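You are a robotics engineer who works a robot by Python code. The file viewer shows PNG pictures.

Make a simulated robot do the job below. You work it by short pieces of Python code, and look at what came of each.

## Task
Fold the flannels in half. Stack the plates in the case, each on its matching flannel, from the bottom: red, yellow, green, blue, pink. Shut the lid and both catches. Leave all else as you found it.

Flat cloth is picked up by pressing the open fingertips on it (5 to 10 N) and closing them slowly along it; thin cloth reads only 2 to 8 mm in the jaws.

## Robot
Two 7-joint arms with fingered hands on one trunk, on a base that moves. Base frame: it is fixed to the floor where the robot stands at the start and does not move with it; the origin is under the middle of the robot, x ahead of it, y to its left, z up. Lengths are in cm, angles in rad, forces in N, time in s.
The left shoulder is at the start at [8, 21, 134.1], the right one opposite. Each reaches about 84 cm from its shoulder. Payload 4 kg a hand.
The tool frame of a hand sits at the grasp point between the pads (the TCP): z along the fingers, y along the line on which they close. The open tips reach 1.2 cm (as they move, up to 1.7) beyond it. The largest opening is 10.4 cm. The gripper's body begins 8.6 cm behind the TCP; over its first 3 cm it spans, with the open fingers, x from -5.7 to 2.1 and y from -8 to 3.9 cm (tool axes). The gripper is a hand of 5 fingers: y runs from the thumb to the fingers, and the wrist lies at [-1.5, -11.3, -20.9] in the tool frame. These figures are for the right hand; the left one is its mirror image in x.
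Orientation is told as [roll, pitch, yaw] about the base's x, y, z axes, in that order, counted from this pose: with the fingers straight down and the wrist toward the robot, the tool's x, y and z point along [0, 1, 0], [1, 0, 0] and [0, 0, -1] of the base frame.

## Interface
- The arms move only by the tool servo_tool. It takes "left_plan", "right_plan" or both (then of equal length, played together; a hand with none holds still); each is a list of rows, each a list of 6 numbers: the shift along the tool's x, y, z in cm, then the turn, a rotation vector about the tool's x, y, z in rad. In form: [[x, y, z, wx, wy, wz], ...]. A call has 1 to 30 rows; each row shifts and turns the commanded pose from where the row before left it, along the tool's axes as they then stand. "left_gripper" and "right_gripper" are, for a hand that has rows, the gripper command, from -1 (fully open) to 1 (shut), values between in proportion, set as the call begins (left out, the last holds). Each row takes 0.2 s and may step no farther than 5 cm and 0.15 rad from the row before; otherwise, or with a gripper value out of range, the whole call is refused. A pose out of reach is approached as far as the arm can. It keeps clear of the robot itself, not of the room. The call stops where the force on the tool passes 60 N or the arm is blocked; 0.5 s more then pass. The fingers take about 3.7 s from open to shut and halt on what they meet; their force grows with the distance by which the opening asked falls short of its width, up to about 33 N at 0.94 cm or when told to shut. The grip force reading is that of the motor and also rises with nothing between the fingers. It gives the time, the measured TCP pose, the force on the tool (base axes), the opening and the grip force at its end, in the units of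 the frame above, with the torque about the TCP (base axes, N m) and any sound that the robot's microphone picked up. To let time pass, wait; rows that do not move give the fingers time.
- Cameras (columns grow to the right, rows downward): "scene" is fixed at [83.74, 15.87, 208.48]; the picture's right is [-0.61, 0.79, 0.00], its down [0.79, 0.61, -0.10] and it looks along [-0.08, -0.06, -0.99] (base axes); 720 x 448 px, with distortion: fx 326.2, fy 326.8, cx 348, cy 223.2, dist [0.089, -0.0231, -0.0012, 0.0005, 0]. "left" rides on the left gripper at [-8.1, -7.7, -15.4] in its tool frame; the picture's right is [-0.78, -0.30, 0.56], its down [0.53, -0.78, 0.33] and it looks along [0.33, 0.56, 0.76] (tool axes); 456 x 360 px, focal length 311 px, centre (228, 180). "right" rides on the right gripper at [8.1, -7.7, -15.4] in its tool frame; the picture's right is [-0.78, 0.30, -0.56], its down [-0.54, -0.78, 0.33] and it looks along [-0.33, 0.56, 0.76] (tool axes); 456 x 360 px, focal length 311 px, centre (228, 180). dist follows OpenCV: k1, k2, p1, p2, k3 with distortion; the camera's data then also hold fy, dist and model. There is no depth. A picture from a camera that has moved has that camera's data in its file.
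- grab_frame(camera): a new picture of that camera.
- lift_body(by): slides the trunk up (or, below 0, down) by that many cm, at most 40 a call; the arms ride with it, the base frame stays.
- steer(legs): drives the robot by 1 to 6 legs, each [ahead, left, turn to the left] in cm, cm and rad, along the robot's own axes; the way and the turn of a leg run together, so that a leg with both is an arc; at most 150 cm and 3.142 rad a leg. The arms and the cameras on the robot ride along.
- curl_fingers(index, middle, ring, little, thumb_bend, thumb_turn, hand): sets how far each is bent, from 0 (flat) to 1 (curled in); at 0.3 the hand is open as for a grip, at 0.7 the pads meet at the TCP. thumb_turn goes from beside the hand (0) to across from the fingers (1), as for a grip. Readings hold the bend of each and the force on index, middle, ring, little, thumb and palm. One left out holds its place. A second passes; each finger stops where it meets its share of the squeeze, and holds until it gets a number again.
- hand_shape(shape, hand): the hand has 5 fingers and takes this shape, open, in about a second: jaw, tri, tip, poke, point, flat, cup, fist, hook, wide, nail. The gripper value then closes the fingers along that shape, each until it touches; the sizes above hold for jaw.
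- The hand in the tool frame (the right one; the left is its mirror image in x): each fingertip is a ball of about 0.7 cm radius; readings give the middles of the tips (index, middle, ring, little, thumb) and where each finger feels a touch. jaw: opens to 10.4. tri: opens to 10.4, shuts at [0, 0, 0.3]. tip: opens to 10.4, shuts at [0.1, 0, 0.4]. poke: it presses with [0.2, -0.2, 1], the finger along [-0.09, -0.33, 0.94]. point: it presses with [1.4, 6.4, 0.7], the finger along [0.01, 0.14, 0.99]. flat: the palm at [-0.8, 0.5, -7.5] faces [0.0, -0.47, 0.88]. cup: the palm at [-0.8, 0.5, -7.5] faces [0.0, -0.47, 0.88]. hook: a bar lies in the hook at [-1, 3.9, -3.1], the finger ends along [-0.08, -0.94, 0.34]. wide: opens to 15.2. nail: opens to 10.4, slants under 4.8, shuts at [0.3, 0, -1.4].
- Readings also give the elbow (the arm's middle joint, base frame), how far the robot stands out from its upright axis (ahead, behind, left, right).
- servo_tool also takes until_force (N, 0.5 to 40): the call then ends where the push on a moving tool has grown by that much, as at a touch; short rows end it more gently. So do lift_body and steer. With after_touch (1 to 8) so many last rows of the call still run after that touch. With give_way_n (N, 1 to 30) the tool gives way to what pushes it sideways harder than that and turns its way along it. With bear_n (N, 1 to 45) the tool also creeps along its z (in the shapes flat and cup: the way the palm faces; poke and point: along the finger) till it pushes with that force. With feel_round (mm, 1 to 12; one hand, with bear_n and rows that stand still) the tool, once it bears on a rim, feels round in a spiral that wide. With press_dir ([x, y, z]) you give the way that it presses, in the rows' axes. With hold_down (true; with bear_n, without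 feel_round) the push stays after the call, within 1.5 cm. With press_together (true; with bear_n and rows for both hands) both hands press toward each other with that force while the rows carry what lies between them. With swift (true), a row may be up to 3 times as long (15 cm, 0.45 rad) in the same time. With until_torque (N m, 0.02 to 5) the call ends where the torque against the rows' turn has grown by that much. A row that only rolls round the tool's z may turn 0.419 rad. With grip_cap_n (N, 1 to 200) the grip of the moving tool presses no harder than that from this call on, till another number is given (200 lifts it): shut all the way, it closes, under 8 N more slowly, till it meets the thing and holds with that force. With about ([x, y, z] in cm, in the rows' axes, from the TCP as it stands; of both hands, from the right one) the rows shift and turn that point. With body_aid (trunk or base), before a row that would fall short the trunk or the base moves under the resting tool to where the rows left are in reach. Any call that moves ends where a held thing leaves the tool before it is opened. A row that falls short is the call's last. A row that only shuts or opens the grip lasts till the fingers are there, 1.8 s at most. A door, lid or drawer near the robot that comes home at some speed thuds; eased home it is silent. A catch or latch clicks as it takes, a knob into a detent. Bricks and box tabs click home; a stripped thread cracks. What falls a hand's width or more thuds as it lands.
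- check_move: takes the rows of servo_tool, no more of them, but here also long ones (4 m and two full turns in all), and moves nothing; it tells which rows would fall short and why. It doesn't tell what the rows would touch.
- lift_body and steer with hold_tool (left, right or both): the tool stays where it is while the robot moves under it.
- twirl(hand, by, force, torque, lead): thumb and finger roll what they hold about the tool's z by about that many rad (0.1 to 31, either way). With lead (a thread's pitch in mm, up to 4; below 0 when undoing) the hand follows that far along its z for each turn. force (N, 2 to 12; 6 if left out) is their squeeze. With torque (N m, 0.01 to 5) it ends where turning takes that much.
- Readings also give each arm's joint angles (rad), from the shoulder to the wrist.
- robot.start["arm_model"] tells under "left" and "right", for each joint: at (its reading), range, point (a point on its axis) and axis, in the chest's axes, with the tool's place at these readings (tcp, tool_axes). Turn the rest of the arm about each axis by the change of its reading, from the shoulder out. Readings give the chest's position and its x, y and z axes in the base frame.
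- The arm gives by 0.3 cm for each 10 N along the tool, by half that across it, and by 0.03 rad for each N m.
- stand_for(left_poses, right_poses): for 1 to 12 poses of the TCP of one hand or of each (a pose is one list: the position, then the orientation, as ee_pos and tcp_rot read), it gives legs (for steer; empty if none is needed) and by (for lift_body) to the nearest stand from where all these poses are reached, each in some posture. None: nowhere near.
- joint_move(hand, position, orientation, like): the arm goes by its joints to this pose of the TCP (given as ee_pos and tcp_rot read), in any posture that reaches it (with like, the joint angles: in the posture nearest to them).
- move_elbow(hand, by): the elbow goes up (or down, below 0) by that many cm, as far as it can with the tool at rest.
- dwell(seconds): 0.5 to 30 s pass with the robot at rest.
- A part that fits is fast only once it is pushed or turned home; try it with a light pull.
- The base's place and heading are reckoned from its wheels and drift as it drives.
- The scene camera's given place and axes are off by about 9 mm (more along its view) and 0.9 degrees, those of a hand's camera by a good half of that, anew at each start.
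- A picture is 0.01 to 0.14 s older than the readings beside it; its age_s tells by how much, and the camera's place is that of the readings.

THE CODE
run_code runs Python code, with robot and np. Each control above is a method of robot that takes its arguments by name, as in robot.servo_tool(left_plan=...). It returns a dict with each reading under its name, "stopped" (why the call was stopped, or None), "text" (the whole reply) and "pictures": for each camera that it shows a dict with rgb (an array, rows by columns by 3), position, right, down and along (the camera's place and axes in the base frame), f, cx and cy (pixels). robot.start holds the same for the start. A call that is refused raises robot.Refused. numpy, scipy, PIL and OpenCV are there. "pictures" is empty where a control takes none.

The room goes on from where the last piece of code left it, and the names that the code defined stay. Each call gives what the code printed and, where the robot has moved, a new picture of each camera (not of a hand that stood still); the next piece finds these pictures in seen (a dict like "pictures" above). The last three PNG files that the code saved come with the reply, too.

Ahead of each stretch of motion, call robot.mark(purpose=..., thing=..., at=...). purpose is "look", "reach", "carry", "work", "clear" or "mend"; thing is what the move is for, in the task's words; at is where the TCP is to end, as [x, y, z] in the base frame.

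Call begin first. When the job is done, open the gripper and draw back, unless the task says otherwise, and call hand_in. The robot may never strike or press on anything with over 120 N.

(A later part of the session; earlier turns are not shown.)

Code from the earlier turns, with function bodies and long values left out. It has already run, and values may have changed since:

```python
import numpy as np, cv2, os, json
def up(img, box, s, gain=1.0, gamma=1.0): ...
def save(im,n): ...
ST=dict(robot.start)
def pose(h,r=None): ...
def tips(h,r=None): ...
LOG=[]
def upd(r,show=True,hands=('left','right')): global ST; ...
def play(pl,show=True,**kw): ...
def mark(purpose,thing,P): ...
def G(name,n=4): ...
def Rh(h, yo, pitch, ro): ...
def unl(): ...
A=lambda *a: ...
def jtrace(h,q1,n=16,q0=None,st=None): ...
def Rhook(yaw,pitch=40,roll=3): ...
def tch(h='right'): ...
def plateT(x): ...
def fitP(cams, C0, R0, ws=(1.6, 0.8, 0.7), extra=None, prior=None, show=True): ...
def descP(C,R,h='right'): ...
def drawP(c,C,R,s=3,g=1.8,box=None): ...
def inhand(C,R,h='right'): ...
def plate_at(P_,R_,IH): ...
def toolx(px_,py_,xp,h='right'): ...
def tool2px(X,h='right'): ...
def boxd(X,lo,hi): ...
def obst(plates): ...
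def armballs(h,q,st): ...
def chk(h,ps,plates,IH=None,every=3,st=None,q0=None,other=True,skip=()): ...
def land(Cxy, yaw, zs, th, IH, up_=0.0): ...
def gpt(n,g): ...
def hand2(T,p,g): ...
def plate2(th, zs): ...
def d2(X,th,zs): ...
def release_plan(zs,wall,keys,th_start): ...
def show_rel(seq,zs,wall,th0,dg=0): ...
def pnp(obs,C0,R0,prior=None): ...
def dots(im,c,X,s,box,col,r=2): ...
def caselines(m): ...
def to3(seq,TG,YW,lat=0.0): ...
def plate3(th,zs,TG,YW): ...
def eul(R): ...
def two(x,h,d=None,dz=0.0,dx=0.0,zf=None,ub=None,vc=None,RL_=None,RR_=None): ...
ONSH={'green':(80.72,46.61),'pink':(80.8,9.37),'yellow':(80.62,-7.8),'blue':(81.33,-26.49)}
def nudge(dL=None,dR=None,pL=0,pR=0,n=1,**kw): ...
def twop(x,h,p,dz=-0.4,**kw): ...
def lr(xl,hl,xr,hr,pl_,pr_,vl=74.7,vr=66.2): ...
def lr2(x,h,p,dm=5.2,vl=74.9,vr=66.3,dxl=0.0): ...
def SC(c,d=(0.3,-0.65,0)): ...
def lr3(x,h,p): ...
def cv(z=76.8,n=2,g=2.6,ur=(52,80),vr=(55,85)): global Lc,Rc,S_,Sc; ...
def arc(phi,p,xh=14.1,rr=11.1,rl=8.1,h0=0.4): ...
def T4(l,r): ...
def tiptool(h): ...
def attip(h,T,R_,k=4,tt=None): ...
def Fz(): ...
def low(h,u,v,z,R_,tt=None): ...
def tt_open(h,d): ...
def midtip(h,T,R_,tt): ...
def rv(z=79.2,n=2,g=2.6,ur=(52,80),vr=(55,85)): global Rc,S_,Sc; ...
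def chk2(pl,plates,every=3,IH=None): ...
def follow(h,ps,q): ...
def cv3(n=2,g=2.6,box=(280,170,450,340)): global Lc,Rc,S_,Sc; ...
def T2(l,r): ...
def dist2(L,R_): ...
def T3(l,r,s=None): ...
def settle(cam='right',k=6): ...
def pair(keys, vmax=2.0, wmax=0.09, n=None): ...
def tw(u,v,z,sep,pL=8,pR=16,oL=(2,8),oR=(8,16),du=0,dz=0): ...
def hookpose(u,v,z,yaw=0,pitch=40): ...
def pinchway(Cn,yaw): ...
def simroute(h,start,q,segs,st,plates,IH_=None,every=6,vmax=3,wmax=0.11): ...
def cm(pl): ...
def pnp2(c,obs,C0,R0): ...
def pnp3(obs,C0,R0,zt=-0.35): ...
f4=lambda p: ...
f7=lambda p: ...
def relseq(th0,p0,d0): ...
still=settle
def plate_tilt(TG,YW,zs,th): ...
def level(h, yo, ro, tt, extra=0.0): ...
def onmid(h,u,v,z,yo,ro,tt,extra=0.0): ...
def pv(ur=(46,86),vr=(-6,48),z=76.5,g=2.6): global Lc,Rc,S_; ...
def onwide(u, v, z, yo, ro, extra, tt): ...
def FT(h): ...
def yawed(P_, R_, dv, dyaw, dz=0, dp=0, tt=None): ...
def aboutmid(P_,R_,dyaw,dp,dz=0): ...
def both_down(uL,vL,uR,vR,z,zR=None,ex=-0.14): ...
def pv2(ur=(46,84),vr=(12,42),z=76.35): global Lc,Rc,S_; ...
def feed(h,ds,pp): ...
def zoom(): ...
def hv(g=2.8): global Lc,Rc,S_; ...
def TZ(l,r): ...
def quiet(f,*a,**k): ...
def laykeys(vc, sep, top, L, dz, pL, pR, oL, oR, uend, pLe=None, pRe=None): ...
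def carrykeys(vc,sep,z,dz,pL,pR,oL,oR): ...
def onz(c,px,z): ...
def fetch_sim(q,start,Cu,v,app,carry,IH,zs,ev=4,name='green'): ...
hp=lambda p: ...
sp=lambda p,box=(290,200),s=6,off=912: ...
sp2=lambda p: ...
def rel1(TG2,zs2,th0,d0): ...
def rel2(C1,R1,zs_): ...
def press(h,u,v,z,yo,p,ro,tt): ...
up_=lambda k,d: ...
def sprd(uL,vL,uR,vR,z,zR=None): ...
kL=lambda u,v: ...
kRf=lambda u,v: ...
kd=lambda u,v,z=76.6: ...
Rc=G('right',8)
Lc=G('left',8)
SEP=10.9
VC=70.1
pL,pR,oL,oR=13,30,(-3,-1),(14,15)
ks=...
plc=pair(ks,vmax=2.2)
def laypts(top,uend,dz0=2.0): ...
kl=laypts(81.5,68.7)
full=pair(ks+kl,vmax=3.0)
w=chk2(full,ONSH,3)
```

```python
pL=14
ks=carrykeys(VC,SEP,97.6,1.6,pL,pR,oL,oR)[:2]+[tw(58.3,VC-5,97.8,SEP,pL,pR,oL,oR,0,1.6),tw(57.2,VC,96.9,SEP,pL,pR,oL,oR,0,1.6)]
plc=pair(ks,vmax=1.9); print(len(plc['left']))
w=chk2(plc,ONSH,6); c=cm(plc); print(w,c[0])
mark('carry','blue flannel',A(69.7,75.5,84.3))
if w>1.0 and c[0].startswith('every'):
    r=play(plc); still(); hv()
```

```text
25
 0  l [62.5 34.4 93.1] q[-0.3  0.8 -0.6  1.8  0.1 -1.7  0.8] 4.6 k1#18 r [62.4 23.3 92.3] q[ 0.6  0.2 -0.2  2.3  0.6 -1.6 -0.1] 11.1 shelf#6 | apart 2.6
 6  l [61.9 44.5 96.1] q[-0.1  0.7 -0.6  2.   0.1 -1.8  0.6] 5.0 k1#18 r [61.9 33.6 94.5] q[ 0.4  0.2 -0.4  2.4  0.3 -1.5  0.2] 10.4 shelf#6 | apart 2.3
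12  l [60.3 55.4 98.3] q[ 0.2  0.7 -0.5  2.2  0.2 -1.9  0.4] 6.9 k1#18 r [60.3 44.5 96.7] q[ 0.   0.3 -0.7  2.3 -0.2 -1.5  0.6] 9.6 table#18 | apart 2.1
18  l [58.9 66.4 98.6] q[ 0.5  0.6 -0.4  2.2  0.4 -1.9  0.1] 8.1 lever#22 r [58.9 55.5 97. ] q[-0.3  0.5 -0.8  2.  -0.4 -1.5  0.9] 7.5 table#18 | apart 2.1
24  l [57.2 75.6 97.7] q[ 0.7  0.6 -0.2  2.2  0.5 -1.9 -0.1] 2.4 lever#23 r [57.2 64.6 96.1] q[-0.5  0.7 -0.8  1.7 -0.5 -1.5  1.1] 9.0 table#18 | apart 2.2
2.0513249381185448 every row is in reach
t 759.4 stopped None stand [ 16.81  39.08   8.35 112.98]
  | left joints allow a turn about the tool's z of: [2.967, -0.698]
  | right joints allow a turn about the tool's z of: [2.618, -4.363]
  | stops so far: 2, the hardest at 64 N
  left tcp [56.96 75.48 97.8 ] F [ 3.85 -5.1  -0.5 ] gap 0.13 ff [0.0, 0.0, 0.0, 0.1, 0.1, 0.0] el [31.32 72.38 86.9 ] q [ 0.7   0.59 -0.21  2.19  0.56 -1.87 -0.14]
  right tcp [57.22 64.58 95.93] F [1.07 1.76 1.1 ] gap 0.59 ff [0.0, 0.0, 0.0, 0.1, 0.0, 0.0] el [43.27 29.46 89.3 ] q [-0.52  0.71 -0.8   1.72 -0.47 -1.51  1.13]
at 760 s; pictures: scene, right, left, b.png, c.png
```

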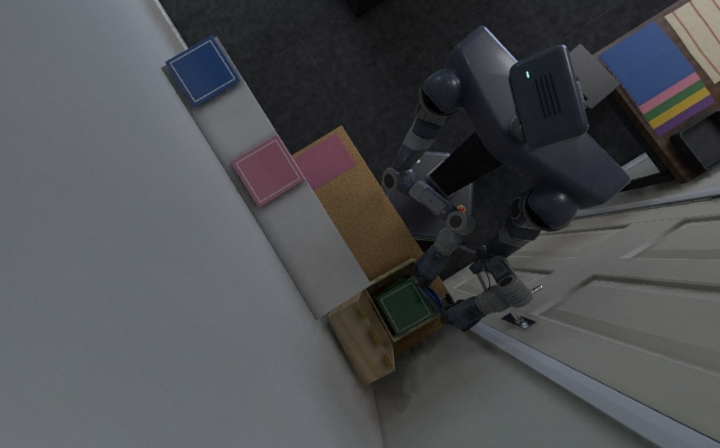

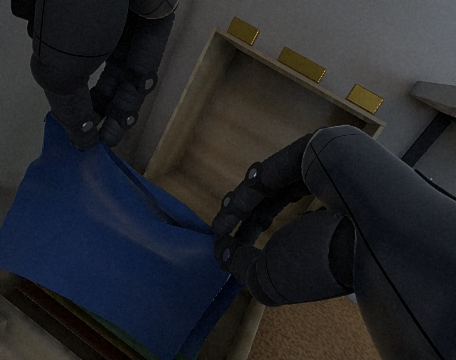

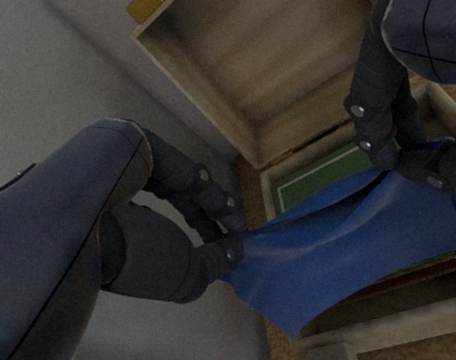

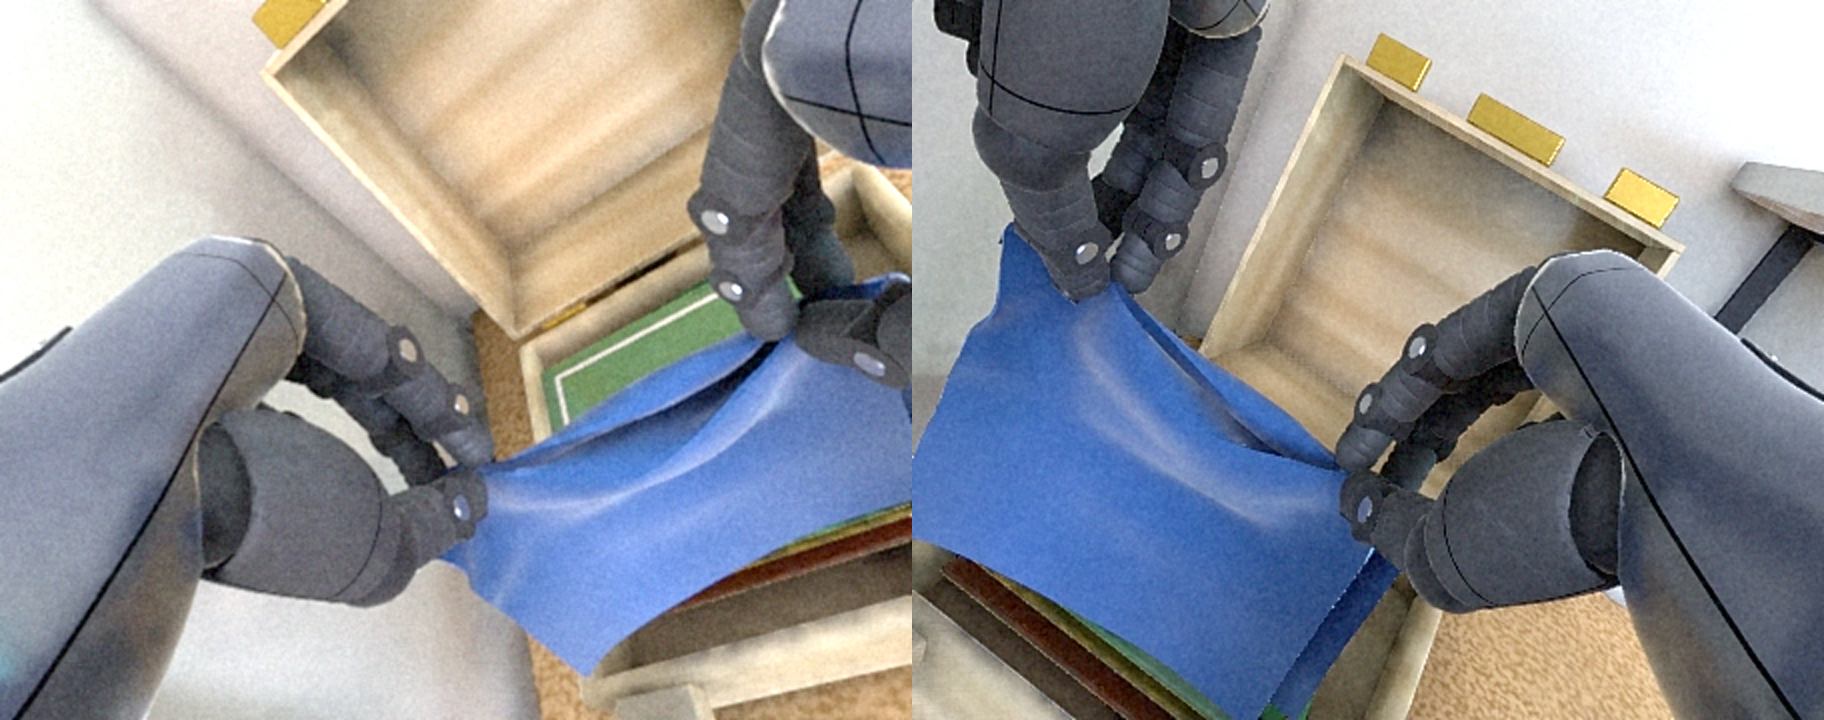

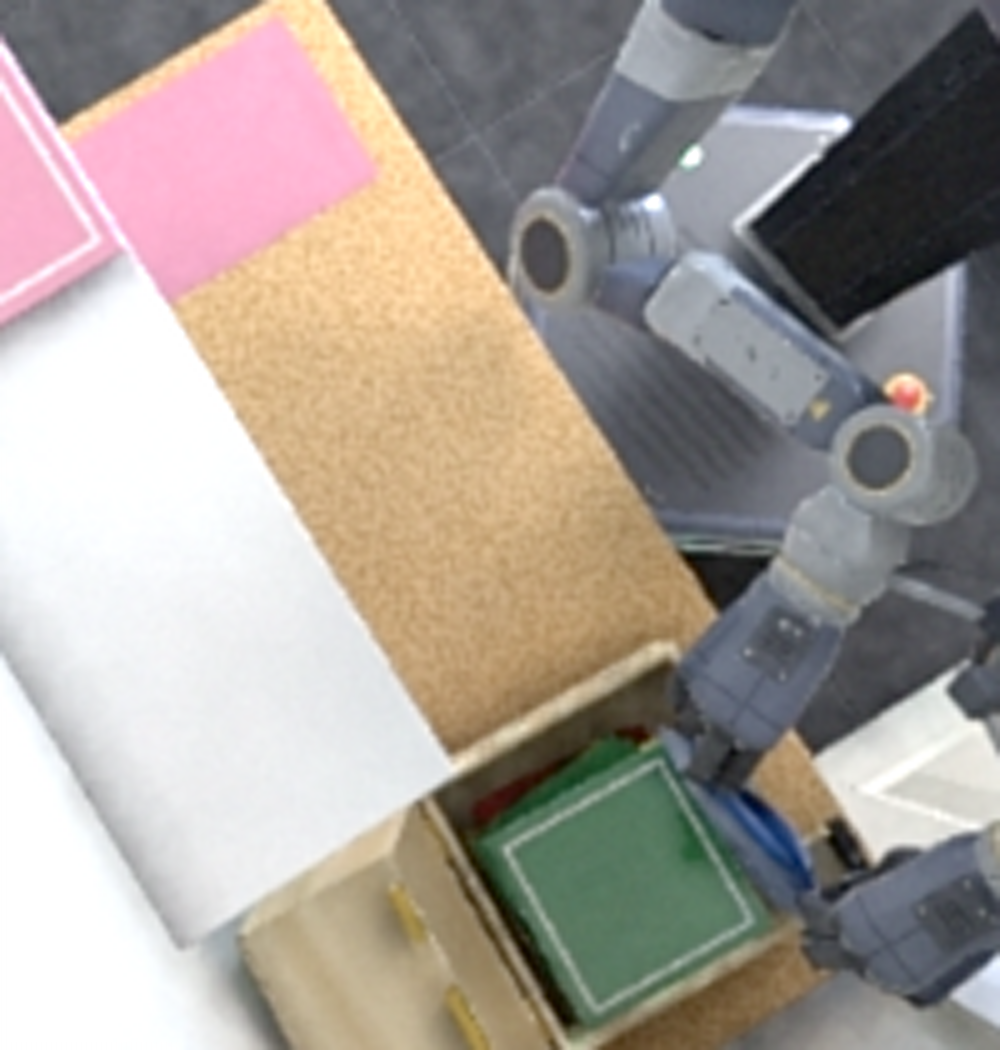

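```python
for z in (82,82.5,83,83.5,84,84.5): 
    P=onz(Lc,(588/2,678/2),z); print(z,P,np.round(np.linalg.norm(P-pose('left')[0]),1))
for z in (83,83.5,84,84.5):
    print(z,[onz(Rc,((x-912)/2,y/2),z) for x,y in ((912,540),(1050,585),(1150,650),(1230,715))])
print(T2((700,593),(985,558)),T2((800,535),(1100,615)),T2((905,503),(1215,703)))
print(T2((438,560),(1008,228)))
save(np.hstack([up(Lc['rgb'],(200,200,456,360),4,3.0,0.75),up(Rc['rgb'],(0,200,256,360),4,3.0,0.75)]),'a.png')
```

```text
82 [55.03 79.9  82.  ] 16.5
82.5 [54.87 79.66 82.5 ] 16.0
83 [54.72 79.42 83.  ] 15.5
83.5 [54.56 79.18 83.5 ] 15.0
84 [54.41 78.94 84.  ] 14.5
84.5 [54.25 78.7  84.5 ] 14.0
83 [array([55.57, 78.72, 83.  ]), array([57.27, 73.53, 83.  ]), array([57.41, 68.59, 83.  ]), array([57.07, 64.46, 83.  ])]
83.5 [array([55.26, 78.44, 83.5 ]), array([56.93, 73.35, 83.5 ]), array([57.07, 68.52, 83.5 ]), array([56.74, 64.48, 83.5 ])]
84 [array([54.96, 78.15, 84.  ]), array([56.59, 73.18, 84.  ]), array([56.73, 68.44, 84.  ]), array([56.41, 64.49, 84.  ])]
84.5 [array([54.66, 77.87, 84.5 ]), array([56.25, 73.  , 84.5 ]), array([56.39, 68.37, 84.5 ]), array([56.07, 64.5 , 84.5 ])]
(array([53.66, 72.71, 88.66]), [array([-8.3, 14.3]), array([20.2,  1. ])]) (array([54.67, 69.  , 87.95]), [array([-8.8, 12.8]), array([16.7,  0.8])]) (array([56.44, 64.96, 84.14]), [array([-3. ,  2.1]), array([3.2, 1. ])])
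(array([53.26, 75.24, 99.16]), [array([-4. ,  3.5]), array([5.3, 3.2])])
at 760 s; pictures: none, as the robot has not moved
```

```python
VC=69.95
def laypts(top,uend,dz0=2.0):
    pts=[(56.5,93.4,0),(56.7,91.6,0),(59.4,90.9,.05),(62.2,89.4,.25),(64.8,87.2,.5),(67.0,85,.75),(uend,82.9,1)]
    return [tw(u,VC,z+top-80.1,SEP,pL,pR-5*w,oL,oR,dz0*np.sin(w*np.pi/2),dz0*np.cos(w*np.pi/2)) for u,z,w in pts]
kl=laypts(81.5,68.7)
pl=pair(kl,vmax=1.3); print(len(pl['left']))
w=chk2(pl,ONSH,6); c=cm(pl); print(w,c[0])
if w>0.9 and c[0].startswith('every'):
    r=play(pl); still(); hv(); cv(81.8,2,2.8)
```

```text
18
 0  l [56.8 75.5 97.4] q[ 0.7  0.6 -0.2  2.2  0.5 -1.8 -0.1] 2.7 lever#23 r [57.  64.6 95.5] q[-0.5  0.7 -0.8  1.7 -0.5 -1.5  1.1] 8.9 table#18 | apart 2.2
 6  l [60.3 75.4 93. ] q[ 0.7  0.5 -0.3  2.1  0.5 -1.6 -0.2] 2.6 lever#24 r [60.  64.5 91. ] q[-0.4  0.6 -0.8  1.6 -0.5 -1.3  1.2] 7.3 k1#11 | apart 2.4
12  l [66.4 75.4 88.4] q[ 0.6  0.5 -0.3  1.8  0.4 -1.4 -0.2] 4.7 lever#23 r [64.8 64.5 87.2] q[-0.3  0.6 -0.8  1.5 -0.4 -1.1  1.2] 6.5 cR#8 | apart 2.3
17  l [69.7 75.4 84.3] q[ 0.5  0.4 -0.3  1.7  0.4 -1.2 -0.2] 3.3 cL#8 r [67.7 64.5 84.3] q[-0.3  0.6 -0.8  1.4 -0.4 -1.   1.2] 4.7 cR#8 | apart 1.8
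1.7804784891914647 every row is in reach
t 763.9 stopped None stand [ 16.81  39.08   8.35 112.9 ]
  | left joints allow a turn about the tool's z of: [3.142, -2.094]
  | right joints allow a turn about the tool's z of: [2.269, -3.316]
  | stops so far: 2, the hardest at 64 N
  left tcp [69.59 75.37 84.17] F [ 1.75 -0.44  1.2 ] gap 0.13 ff [0.0, 0.0, 0.1, 0.0, 0.0, 0.0] el [29.58 68.43 84.9 ] q [ 0.57  0.43 -0.35  1.71  0.35 -1.24 -0.23]
  right tcp [67.74 64.56 84.28] F [-0.52  0.56 -0.7 ] gap 0.55 ff [0.1, 0.0, 0.0, 0.0, 0.0, 0.0] el [43.36 25.76 88.  ] q [-0.33  0.64 -0.77  1.37 -0.37 -1.04  1.17]
at 764 s; pictures: scene, right, left, c.png, a.png, b.png
```

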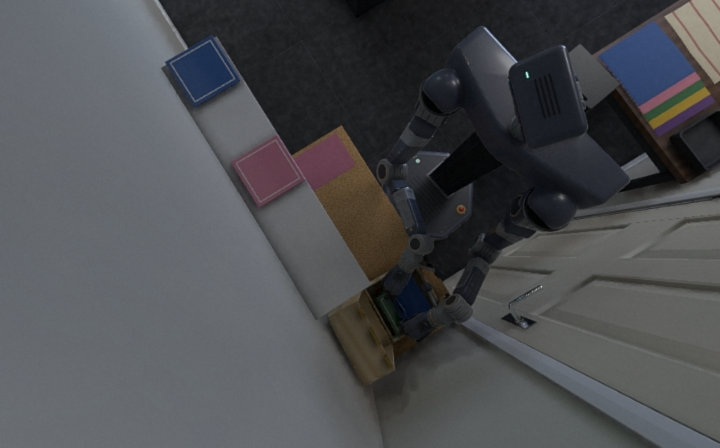

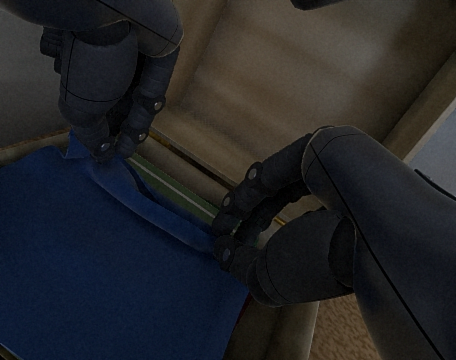

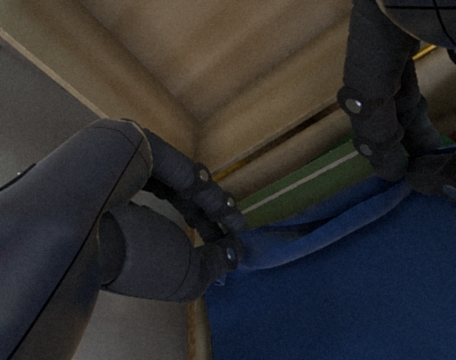

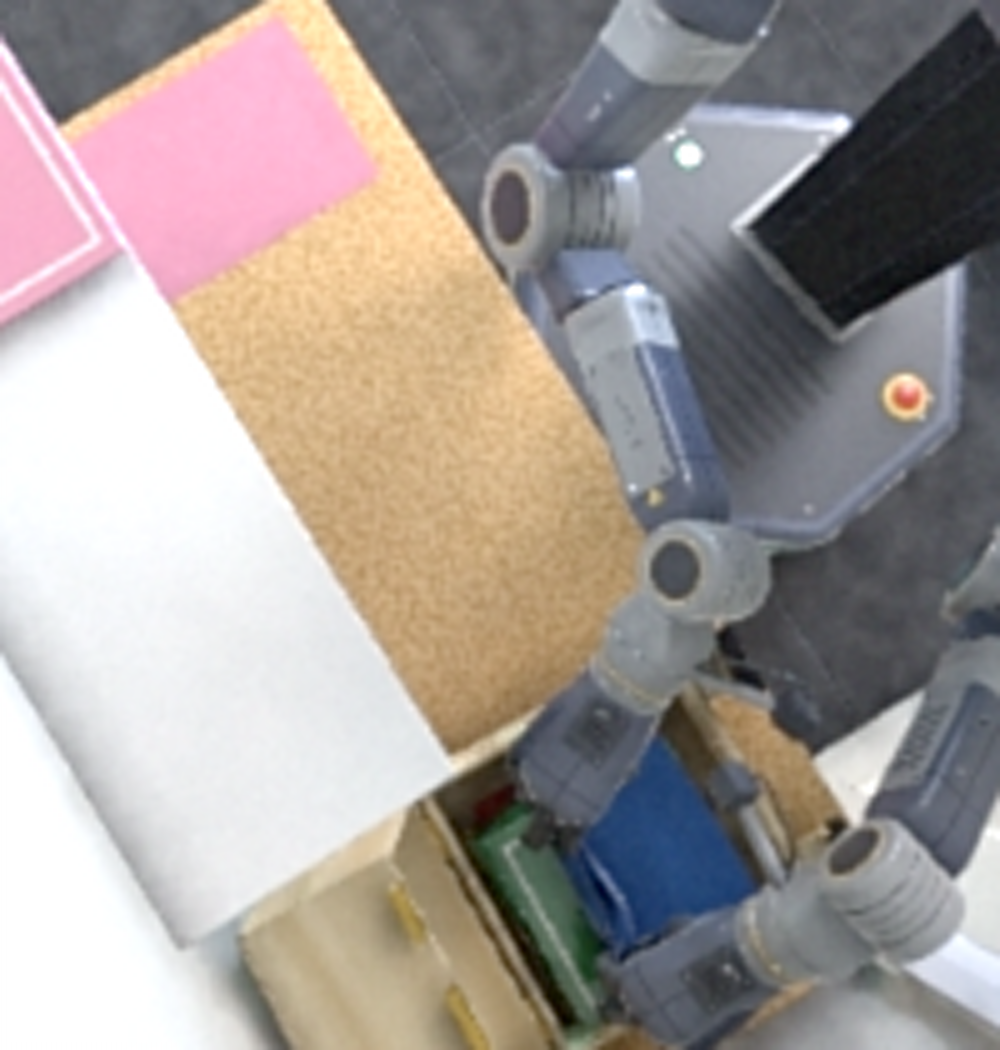

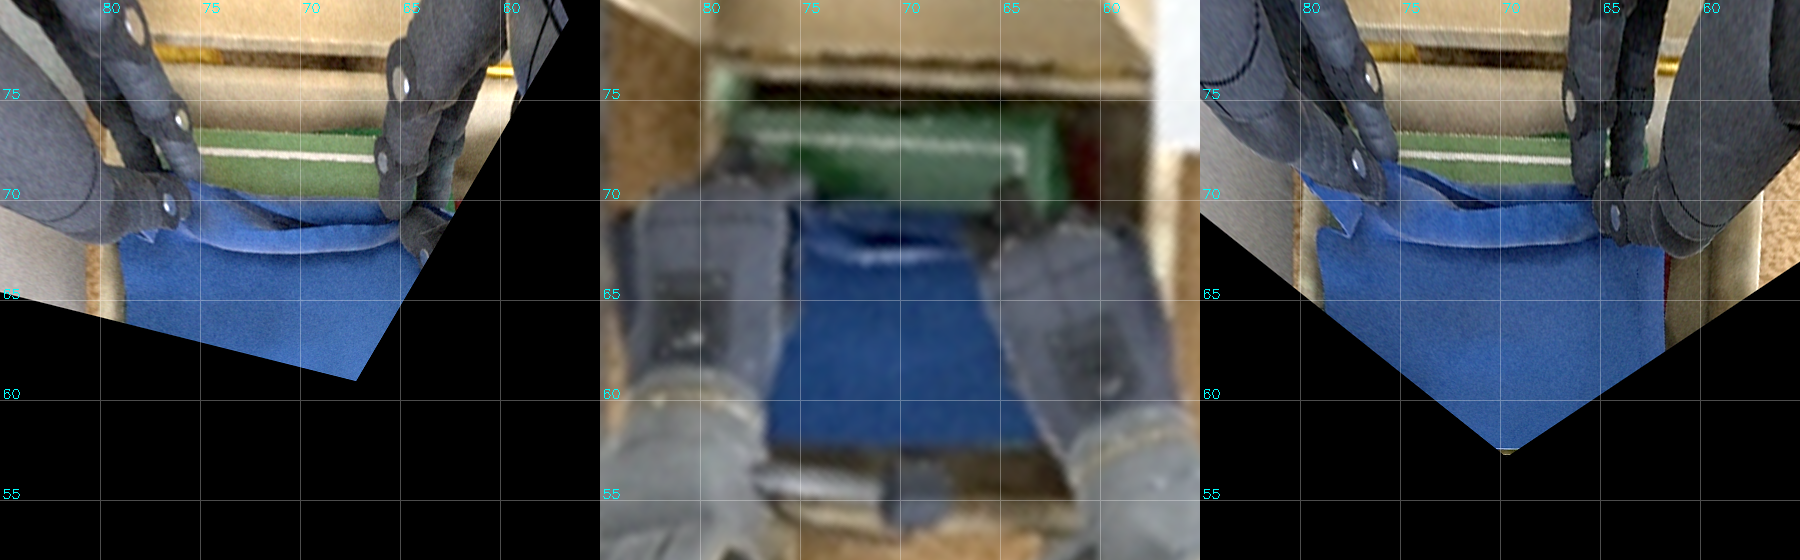

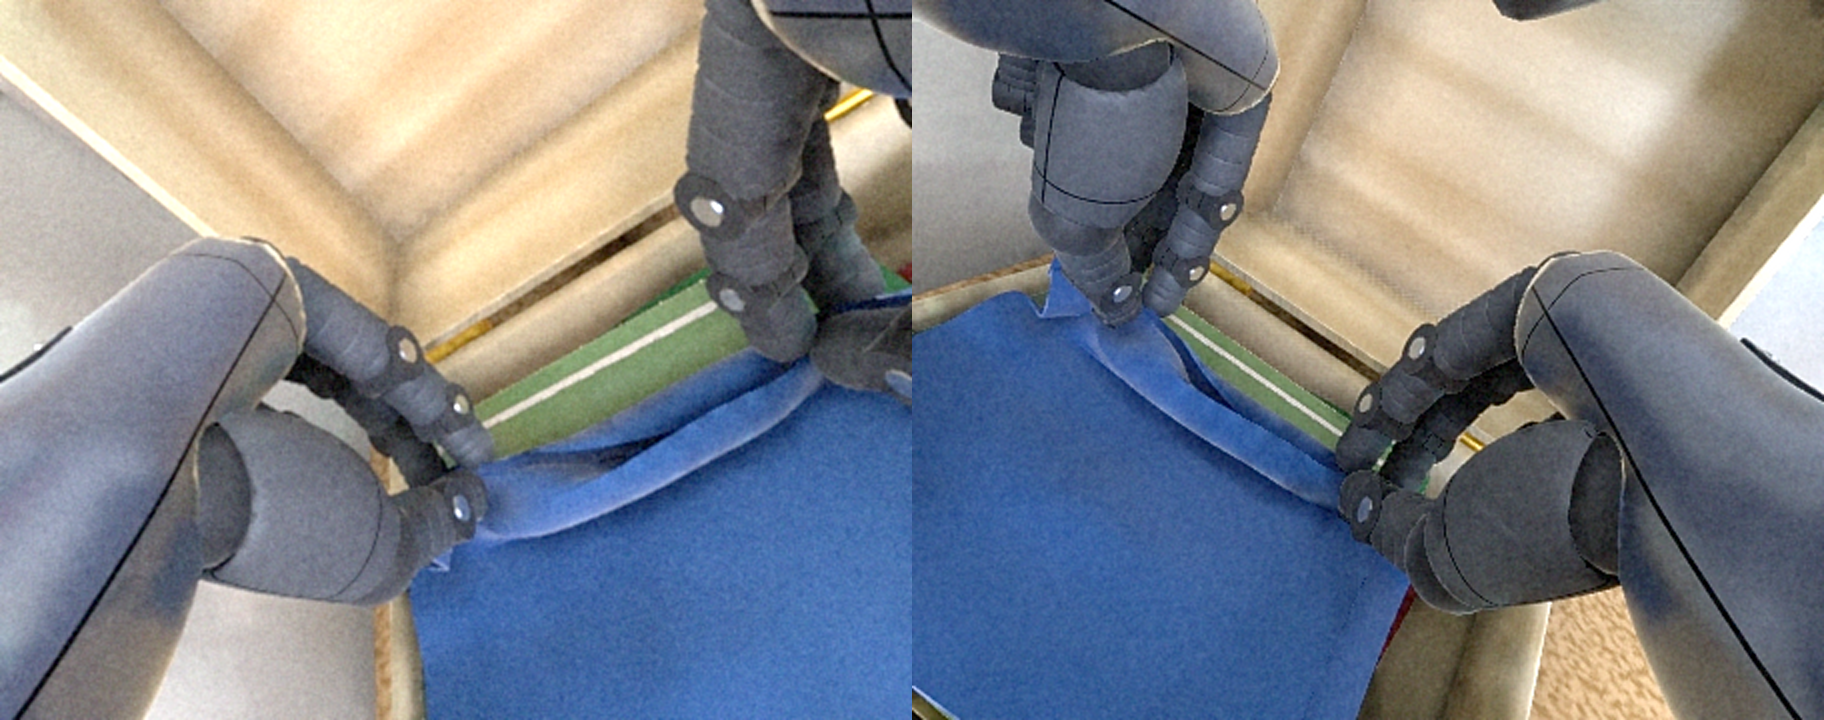

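```python
for l in LOG:
    if 'right_ee_pos' in l and 560<l['time']<700:
        P_,R_=pose('right',l); Pl,Rl=pose('left',l)
        if P_[1]>60 and Pl[1]>70 and Pl[0]>55 and P_[2]<92: print(l['time'],np.round(P_,1),eul(R_),l['right_finger_gap'],'|',np.round(Pl,1),eul(Rl),l['left_finger_gap'])
print(tips('right')[[0,1,4]],tips('left')[[0,1,4]])
print('near ridge mid',T2((640,490),(1205,435)),'far ridge',T2((650,425),(1230,385)))
Rc=G('right',8);Lc=G('left',8)
save(np.hstack([up(Lc['rgb'],(200,110,456,320),3.6,3.6,0.75),up(Rc['rgb'],(30,110,286,320),3.6,4.0,0.75)]),'a.png')
```

```text
634.0 [64.1 64.4 86.4] [ 13 -29  14] 0.3 | [65.6 76.3 88. ] [  4 -13   2] 0.32
636.1 [68.  64.5 82.9] [ 13 -29  14] 0.3 | [70.1 76.3 82.9] [  4 -13   2] 0.32
637.6 [67.9 64.6 83.3] [ 14 -16  16] 0.3 | [71.  76.3 83.2] [  2 -10   2] 0.32
639.7 [70.5 64.5 85.7] [ 14 -30  16] 2.28 | [71.  76.3 83.1] [  2 -10   2] 0.32
641.5 [67.5 61.5 89.2] [ 14 -30  16] 2.28 | [71.1 76.2 86.2] [  2 -10   2] 2.49
[[68.29 65.57 84.57]
 [68.82 63.97 84.06]
 [67.39 64.61 84.05]] [[70.23 74.55 83.91]
 [70.09 76.34 84.07]
 [68.98 75.3  83.77]]
near ridge mid (array([67.08, 70.07, 82.55]), [array([ 3.4, -1.6]), array([-2.4, -1.9])]) far ridge (array([66.8 , 69.2 , 85.17]), [array([-7.4,  6.7]), array([7.2, 2.9])])
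at 764 s; pictures: a.png
```

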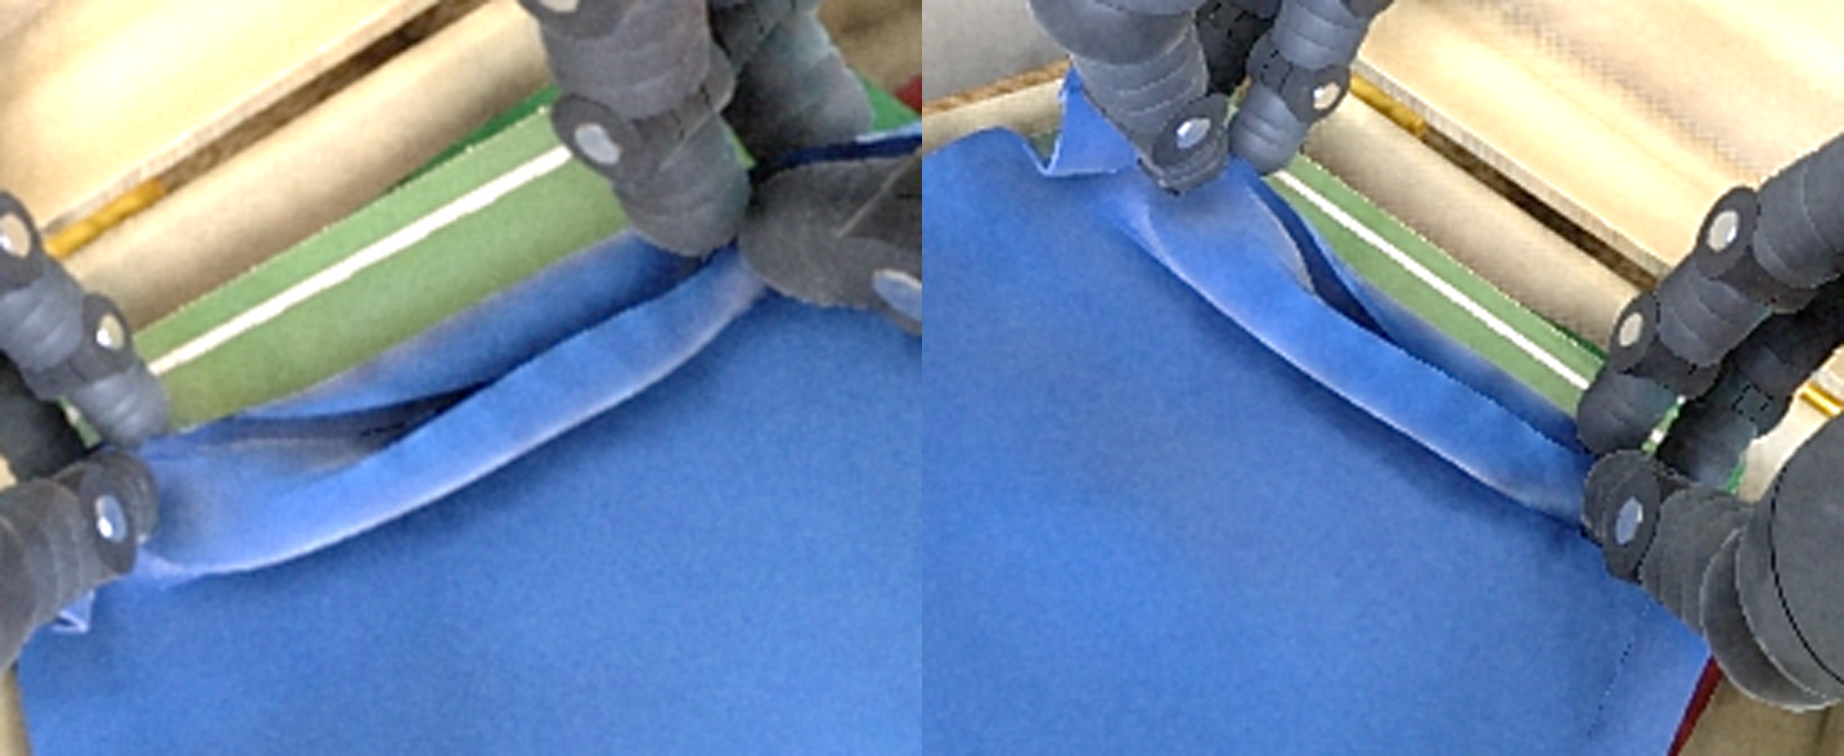

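```python
k=((A(71.6,75.3,83.6),Rh('left',-3,12,-1)),(A(69.2,64.6,83.7),Rh('right',14,22,16)))
print(dist2(*k))
pl=pair([k],vmax=0.5); w=chk2(pl,ONSH,6); c=cm(pl); print(w,c[0])
if w>0.9 and c[0].startswith('every'):
    r=play(pl); still(); cv(81.8,2,3.2)
```

```text
(np.float64(1.8699667117915686), np.float64(80.82731937674501))
 0  l [69.7 75.4 84.1] q[ 0.6  0.4 -0.4  1.7  0.3 -1.2 -0.2] 3.3 cL#8 r [67.8 64.6 84.2] q[-0.3  0.6 -0.8  1.4 -0.4 -1.   1.2] 4.7 cR#8 | apart 1.7
 6  l [71.6 75.3 83.6] q[ 0.5  0.5 -0.4  1.6  0.3 -1.2 -0.2] 1.8 lidlo#6 r [69.2 64.6 83.7] q[-0.3  0.7 -0.7  1.3 -0.3 -1.   1.1] 4.2 lidlo#6 | apart 1.9
1.6543929316541899 every row is in reach
t 765.6 stopped None stand [ 16.81  39.08   8.35 112.9 ]
  | left joints allow a turn about the tool's z of: [2.793, -2.269]
  | right joints allow a turn about the tool's z of: [1.92, -2.618]
  | stops so far: 2, the hardest at 64 N
  left tcp [71.6  75.33 83.63] F [-0.14 -3.77  0.5 ] gap 0.13 ff [0.0, 0.0, 0.1, 0.0, 0.0, 0.1] el [31.26 69.37 85.7 ] q [ 0.53  0.5  -0.36  1.61  0.35 -1.23 -0.2 ]
  right tcp [69.13 64.58 83.73] F [-0.06  1.36  0.2 ] gap 0.55 ff [0.0, 0.0, 0.1, 0.0, 0.0, 0.0] el [44.11 26.04 88.6 ] q [-0.33  0.68 -0.74  1.32 -0.29 -1.03  1.13]
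at 766 s; pictures: scene, right, left, a.png, b.png
```

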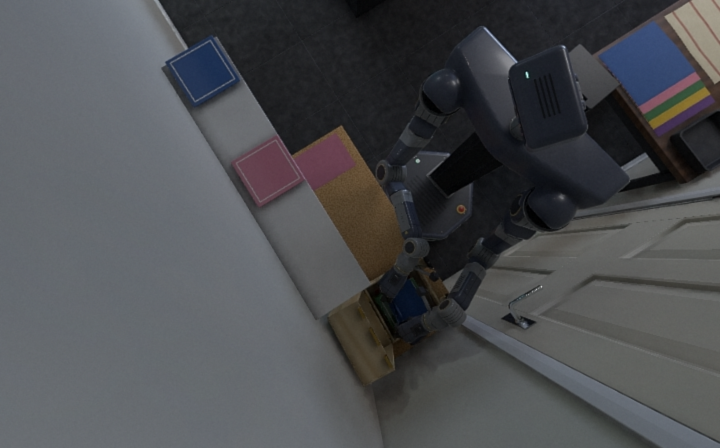

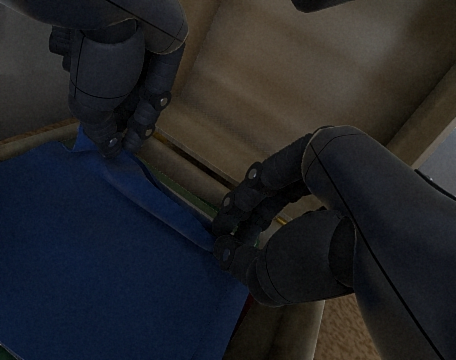

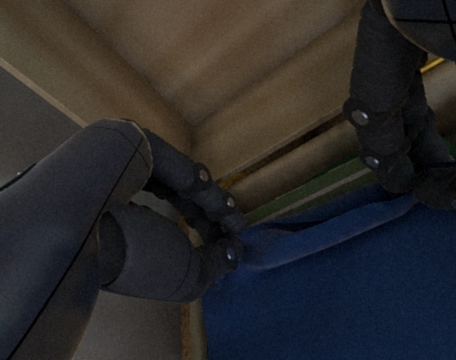

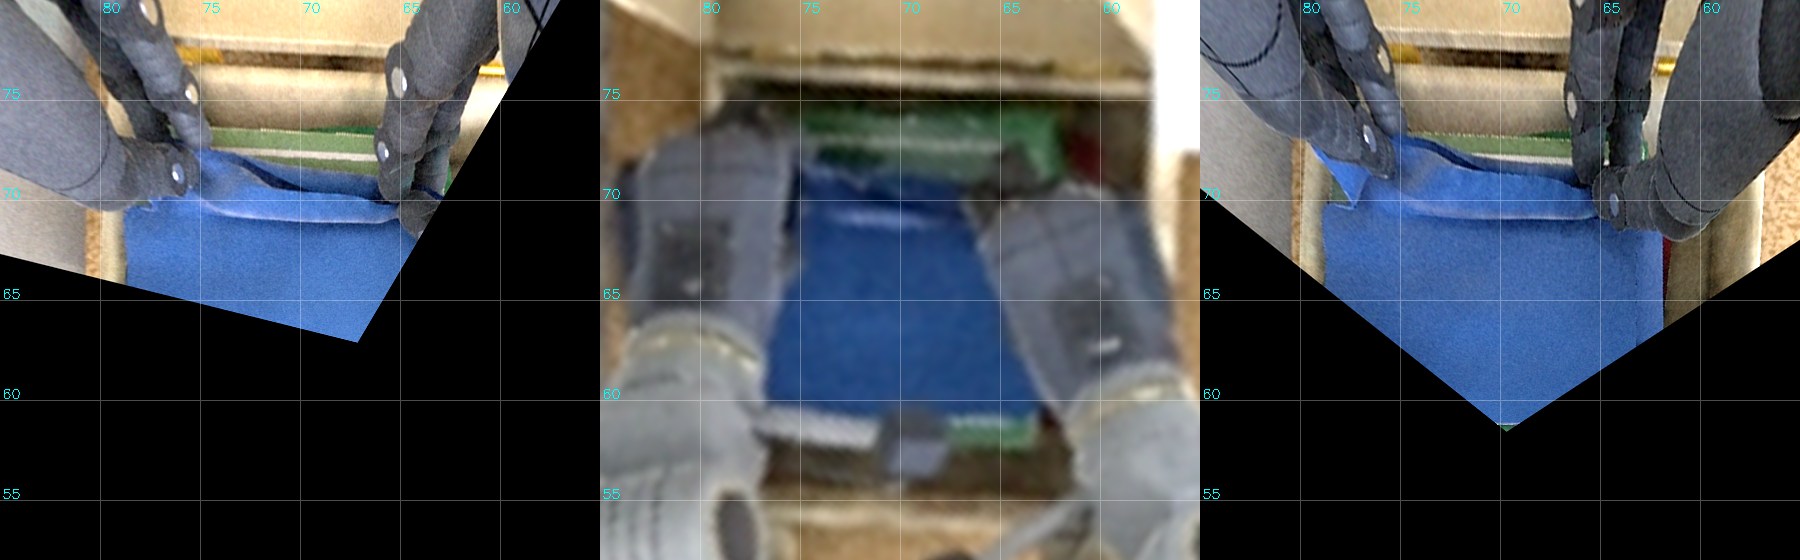

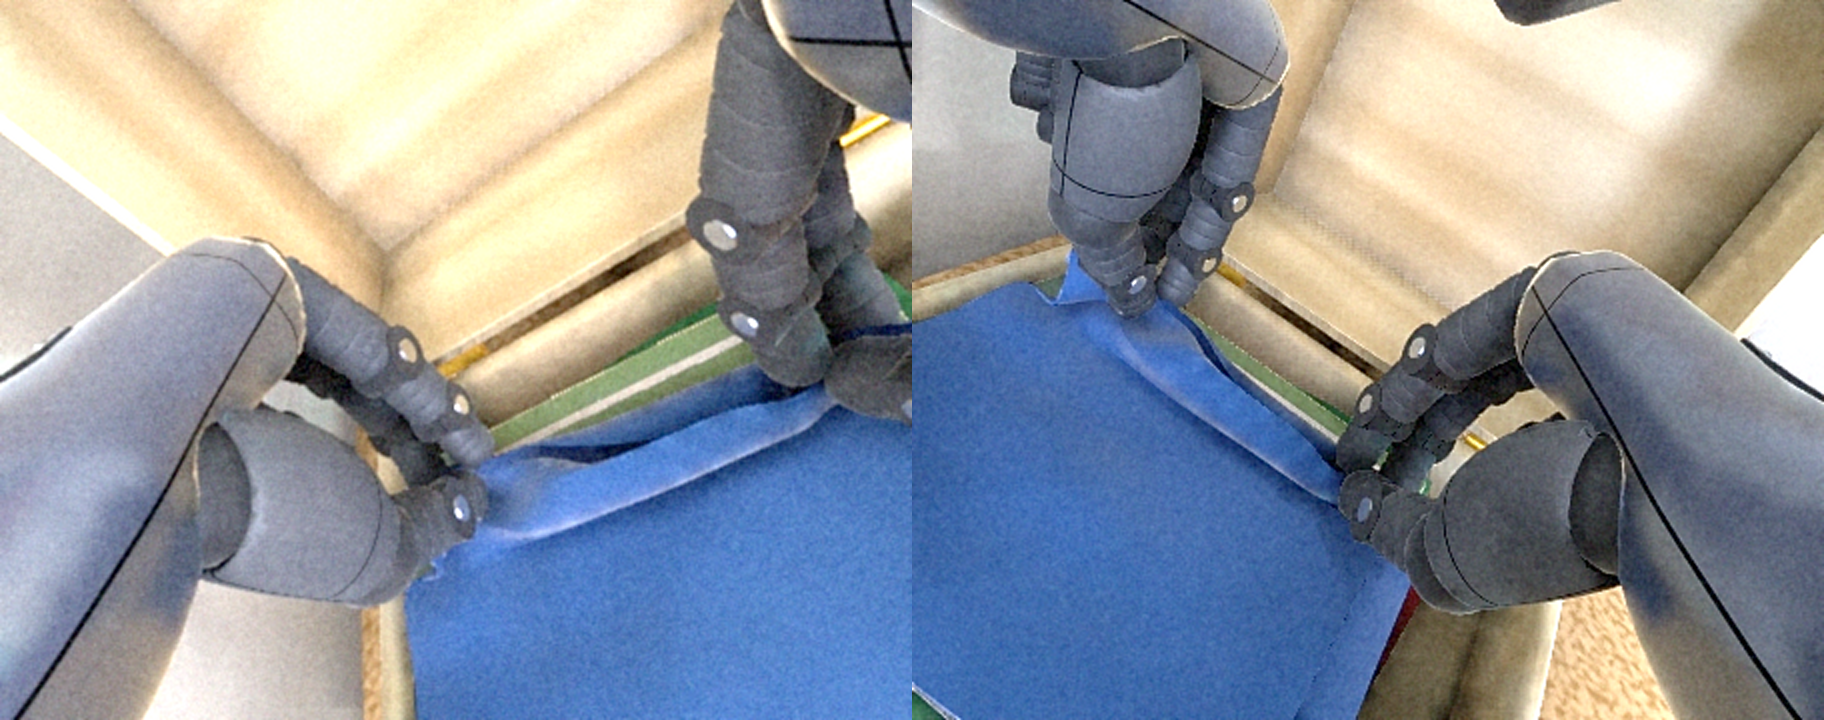

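```python
PR0,RR0=pose('right')
def bythumb(u,v,z,p,span): 
    R_=Rh('right',14,p,16); t=A(-0.03,-span/2,0.25); return (A(u,v,z)-R_@t,R_)
seq=[(68.6,83.45,23,1.9),(68.9,83.3,24.5,2.5),(69.3,83.2,26,3.0),(69.8,83.15,27.5,3.5),(70.3,83.15,29,3.6),(70.8,83.2,30,3.6),(71.3,83.4,30,3.6),(71.7,83.9,30,3.6),(71.8,84.8,30,3.6),(71.5,85.8,30,3.6)]
pl={'right':[bythumb(u,64.55,z,p,s) for u,z,p,s in seq]}
print([np.round(p[0],1).tolist() for p in pl['right']])
w=chk2(pl,ONSH,3); c=cm(pl); print(w,c[0])
mark('clear','blue flannel',pl['right'][-1][0])
if w>0.3 and c[0].startswith('every'):
    r=play(pl,right_gripper=0.6,grip_cap_n=200); still(); cv(81.8,2,3.2)
```

```text
[[69.4, 64.7, 84.1], [69.9, 64.8, 84.0], [70.5, 64.8, 84.1], [71.2, 64.9, 84.2], [71.7, 64.9, 84.2], [72.2, 64.9, 84.3], [72.7, 64.9, 84.5], [73.1, 64.9, 85.0], [73.2, 64.9, 85.9], [72.9, 64.9, 86.9]]
 0  r [69.4 64.7 84.1] q[-0.3  0.7 -0.7  1.3 -0.3 -1.   1.1] 4.1 lidlo#6 | apart 1.9
 3  r [71.2 64.9 84.2] q[-0.3  0.7 -0.8  1.3 -0.4 -0.9  1.2] 2.7 lidlo#6 | apart 1.3
 4  r [71.7 64.9 84.2] q[-0.3  0.7 -0.8  1.2 -0.4 -0.9  1.2] 2.4 lidlo#6 | apart 1.2
 5  r [72.2 64.9 84.3] q[-0.3  0.7 -0.8  1.2 -0.4 -0.9  1.2] 2.0 lidlo#6 | apart 1.1
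 6  r [72.7 64.9 84.5] q[-0.3  0.7 -0.8  1.2 -0.4 -0.9  1.2] 1.5 lidlo#6 | apart 0.6
 7  r [73.1 64.9 85. ] q[-0.3  0.7 -0.7  1.2 -0.4 -0.9  1.2] 1.2 lidlo#6 | apart 0.1
 8  r [73.2 64.9 85.9] q[-0.3  0.7 -0.7  1.2 -0.4 -0.9  1.2] 1.3 lidlo#8 | apart -0.2
 9  r [72.9 64.9 86.9] q[-0.3  0.7 -0.7  1.3 -0.4 -0.9  1.2] 1.6 lidlo#8 | apart 0.1
-0.17153384097489344 every row is in reach
at 766 s; pictures: scene
```

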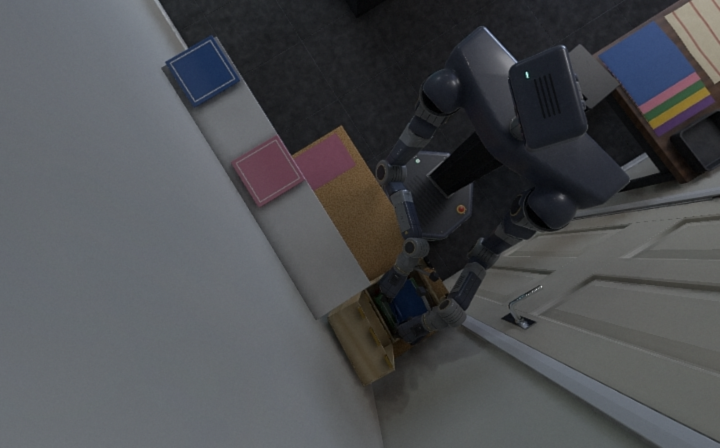

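```python
def bythumb(u,v,z,p,span,ro=16,yo=14): 
    R_=Rh('right',yo,p,ro); t=A(-0.03,-span/2,0.25); return (A(u,v,z)-R_@t,R_)
pl={'right':[bythumb(u,64.55-0.07*i,z,p,s,16+0.45*i,14+0.3*i) for i,(u,z,p,s) in enumerate(seq)]}
w=chk2(pl,ONSH,3); c=cm(pl); print(w,c[0])
if w>0.8 and c[0].startswith('every'):
    r=play(pl,right_gripper=0.6,grip_cap_n=200); still(); cv(81.8,2,3.2)
```

```text
0  r [69.4 64.7 84.1] q[-0.3  0.7 -0.7  1.3 -0.3 -1.   1.1] 4.1 lidlo#6 | apart 1.9
 3  r [71.2 64.7 84.2] q[-0.3  0.7 -0.8  1.3 -0.3 -0.9  1.2] 2.6 lidlo#6 | apart 1.6
 6  r [72.7 64.5 84.5] q[-0.2  0.7 -0.8  1.3 -0.3 -0.8  1.1] 1.2 lidlo#6 | apart 1.4
 7  r [73.1 64.4 85. ] q[-0.2  0.7 -0.8  1.3 -0.3 -0.8  1.1] 0.8 lidlo#6 | apart 1.1
 8  r [73.2 64.3 85.9] q[-0.2  0.7 -0.8  1.3 -0.3 -0.8  1.1] 0.9 lidlo#6 | apart 1.2
 9  r [72.9 64.3 86.9] q[-0.2  0.7 -0.8  1.3 -0.2 -0.8  1.1] 1.6 lidlo#8 | apart 1.6
0.839975087083964 every row is in reach
t 768.1 stopped None stand [ 16.81  39.08   8.35 112.92]
  | right joints allow a turn about the tool's z of: [2.443, -0.873]
  | stops so far: 2, the hardest at 64 N
  right tcp [72.96 64.26 86.9 ] F [ 1.87 -0.18 -0.2 ] gap 2.17 ff [0.1, 0.0, 0.0, 0.1, 0.0, 0.1] el [45.15 24.08 88.8 ] q [-0.21  0.69 -0.78  1.32 -0.25 -0.8   1.08]
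at 768 s; pictures: scene, right, a.png, b.png
```

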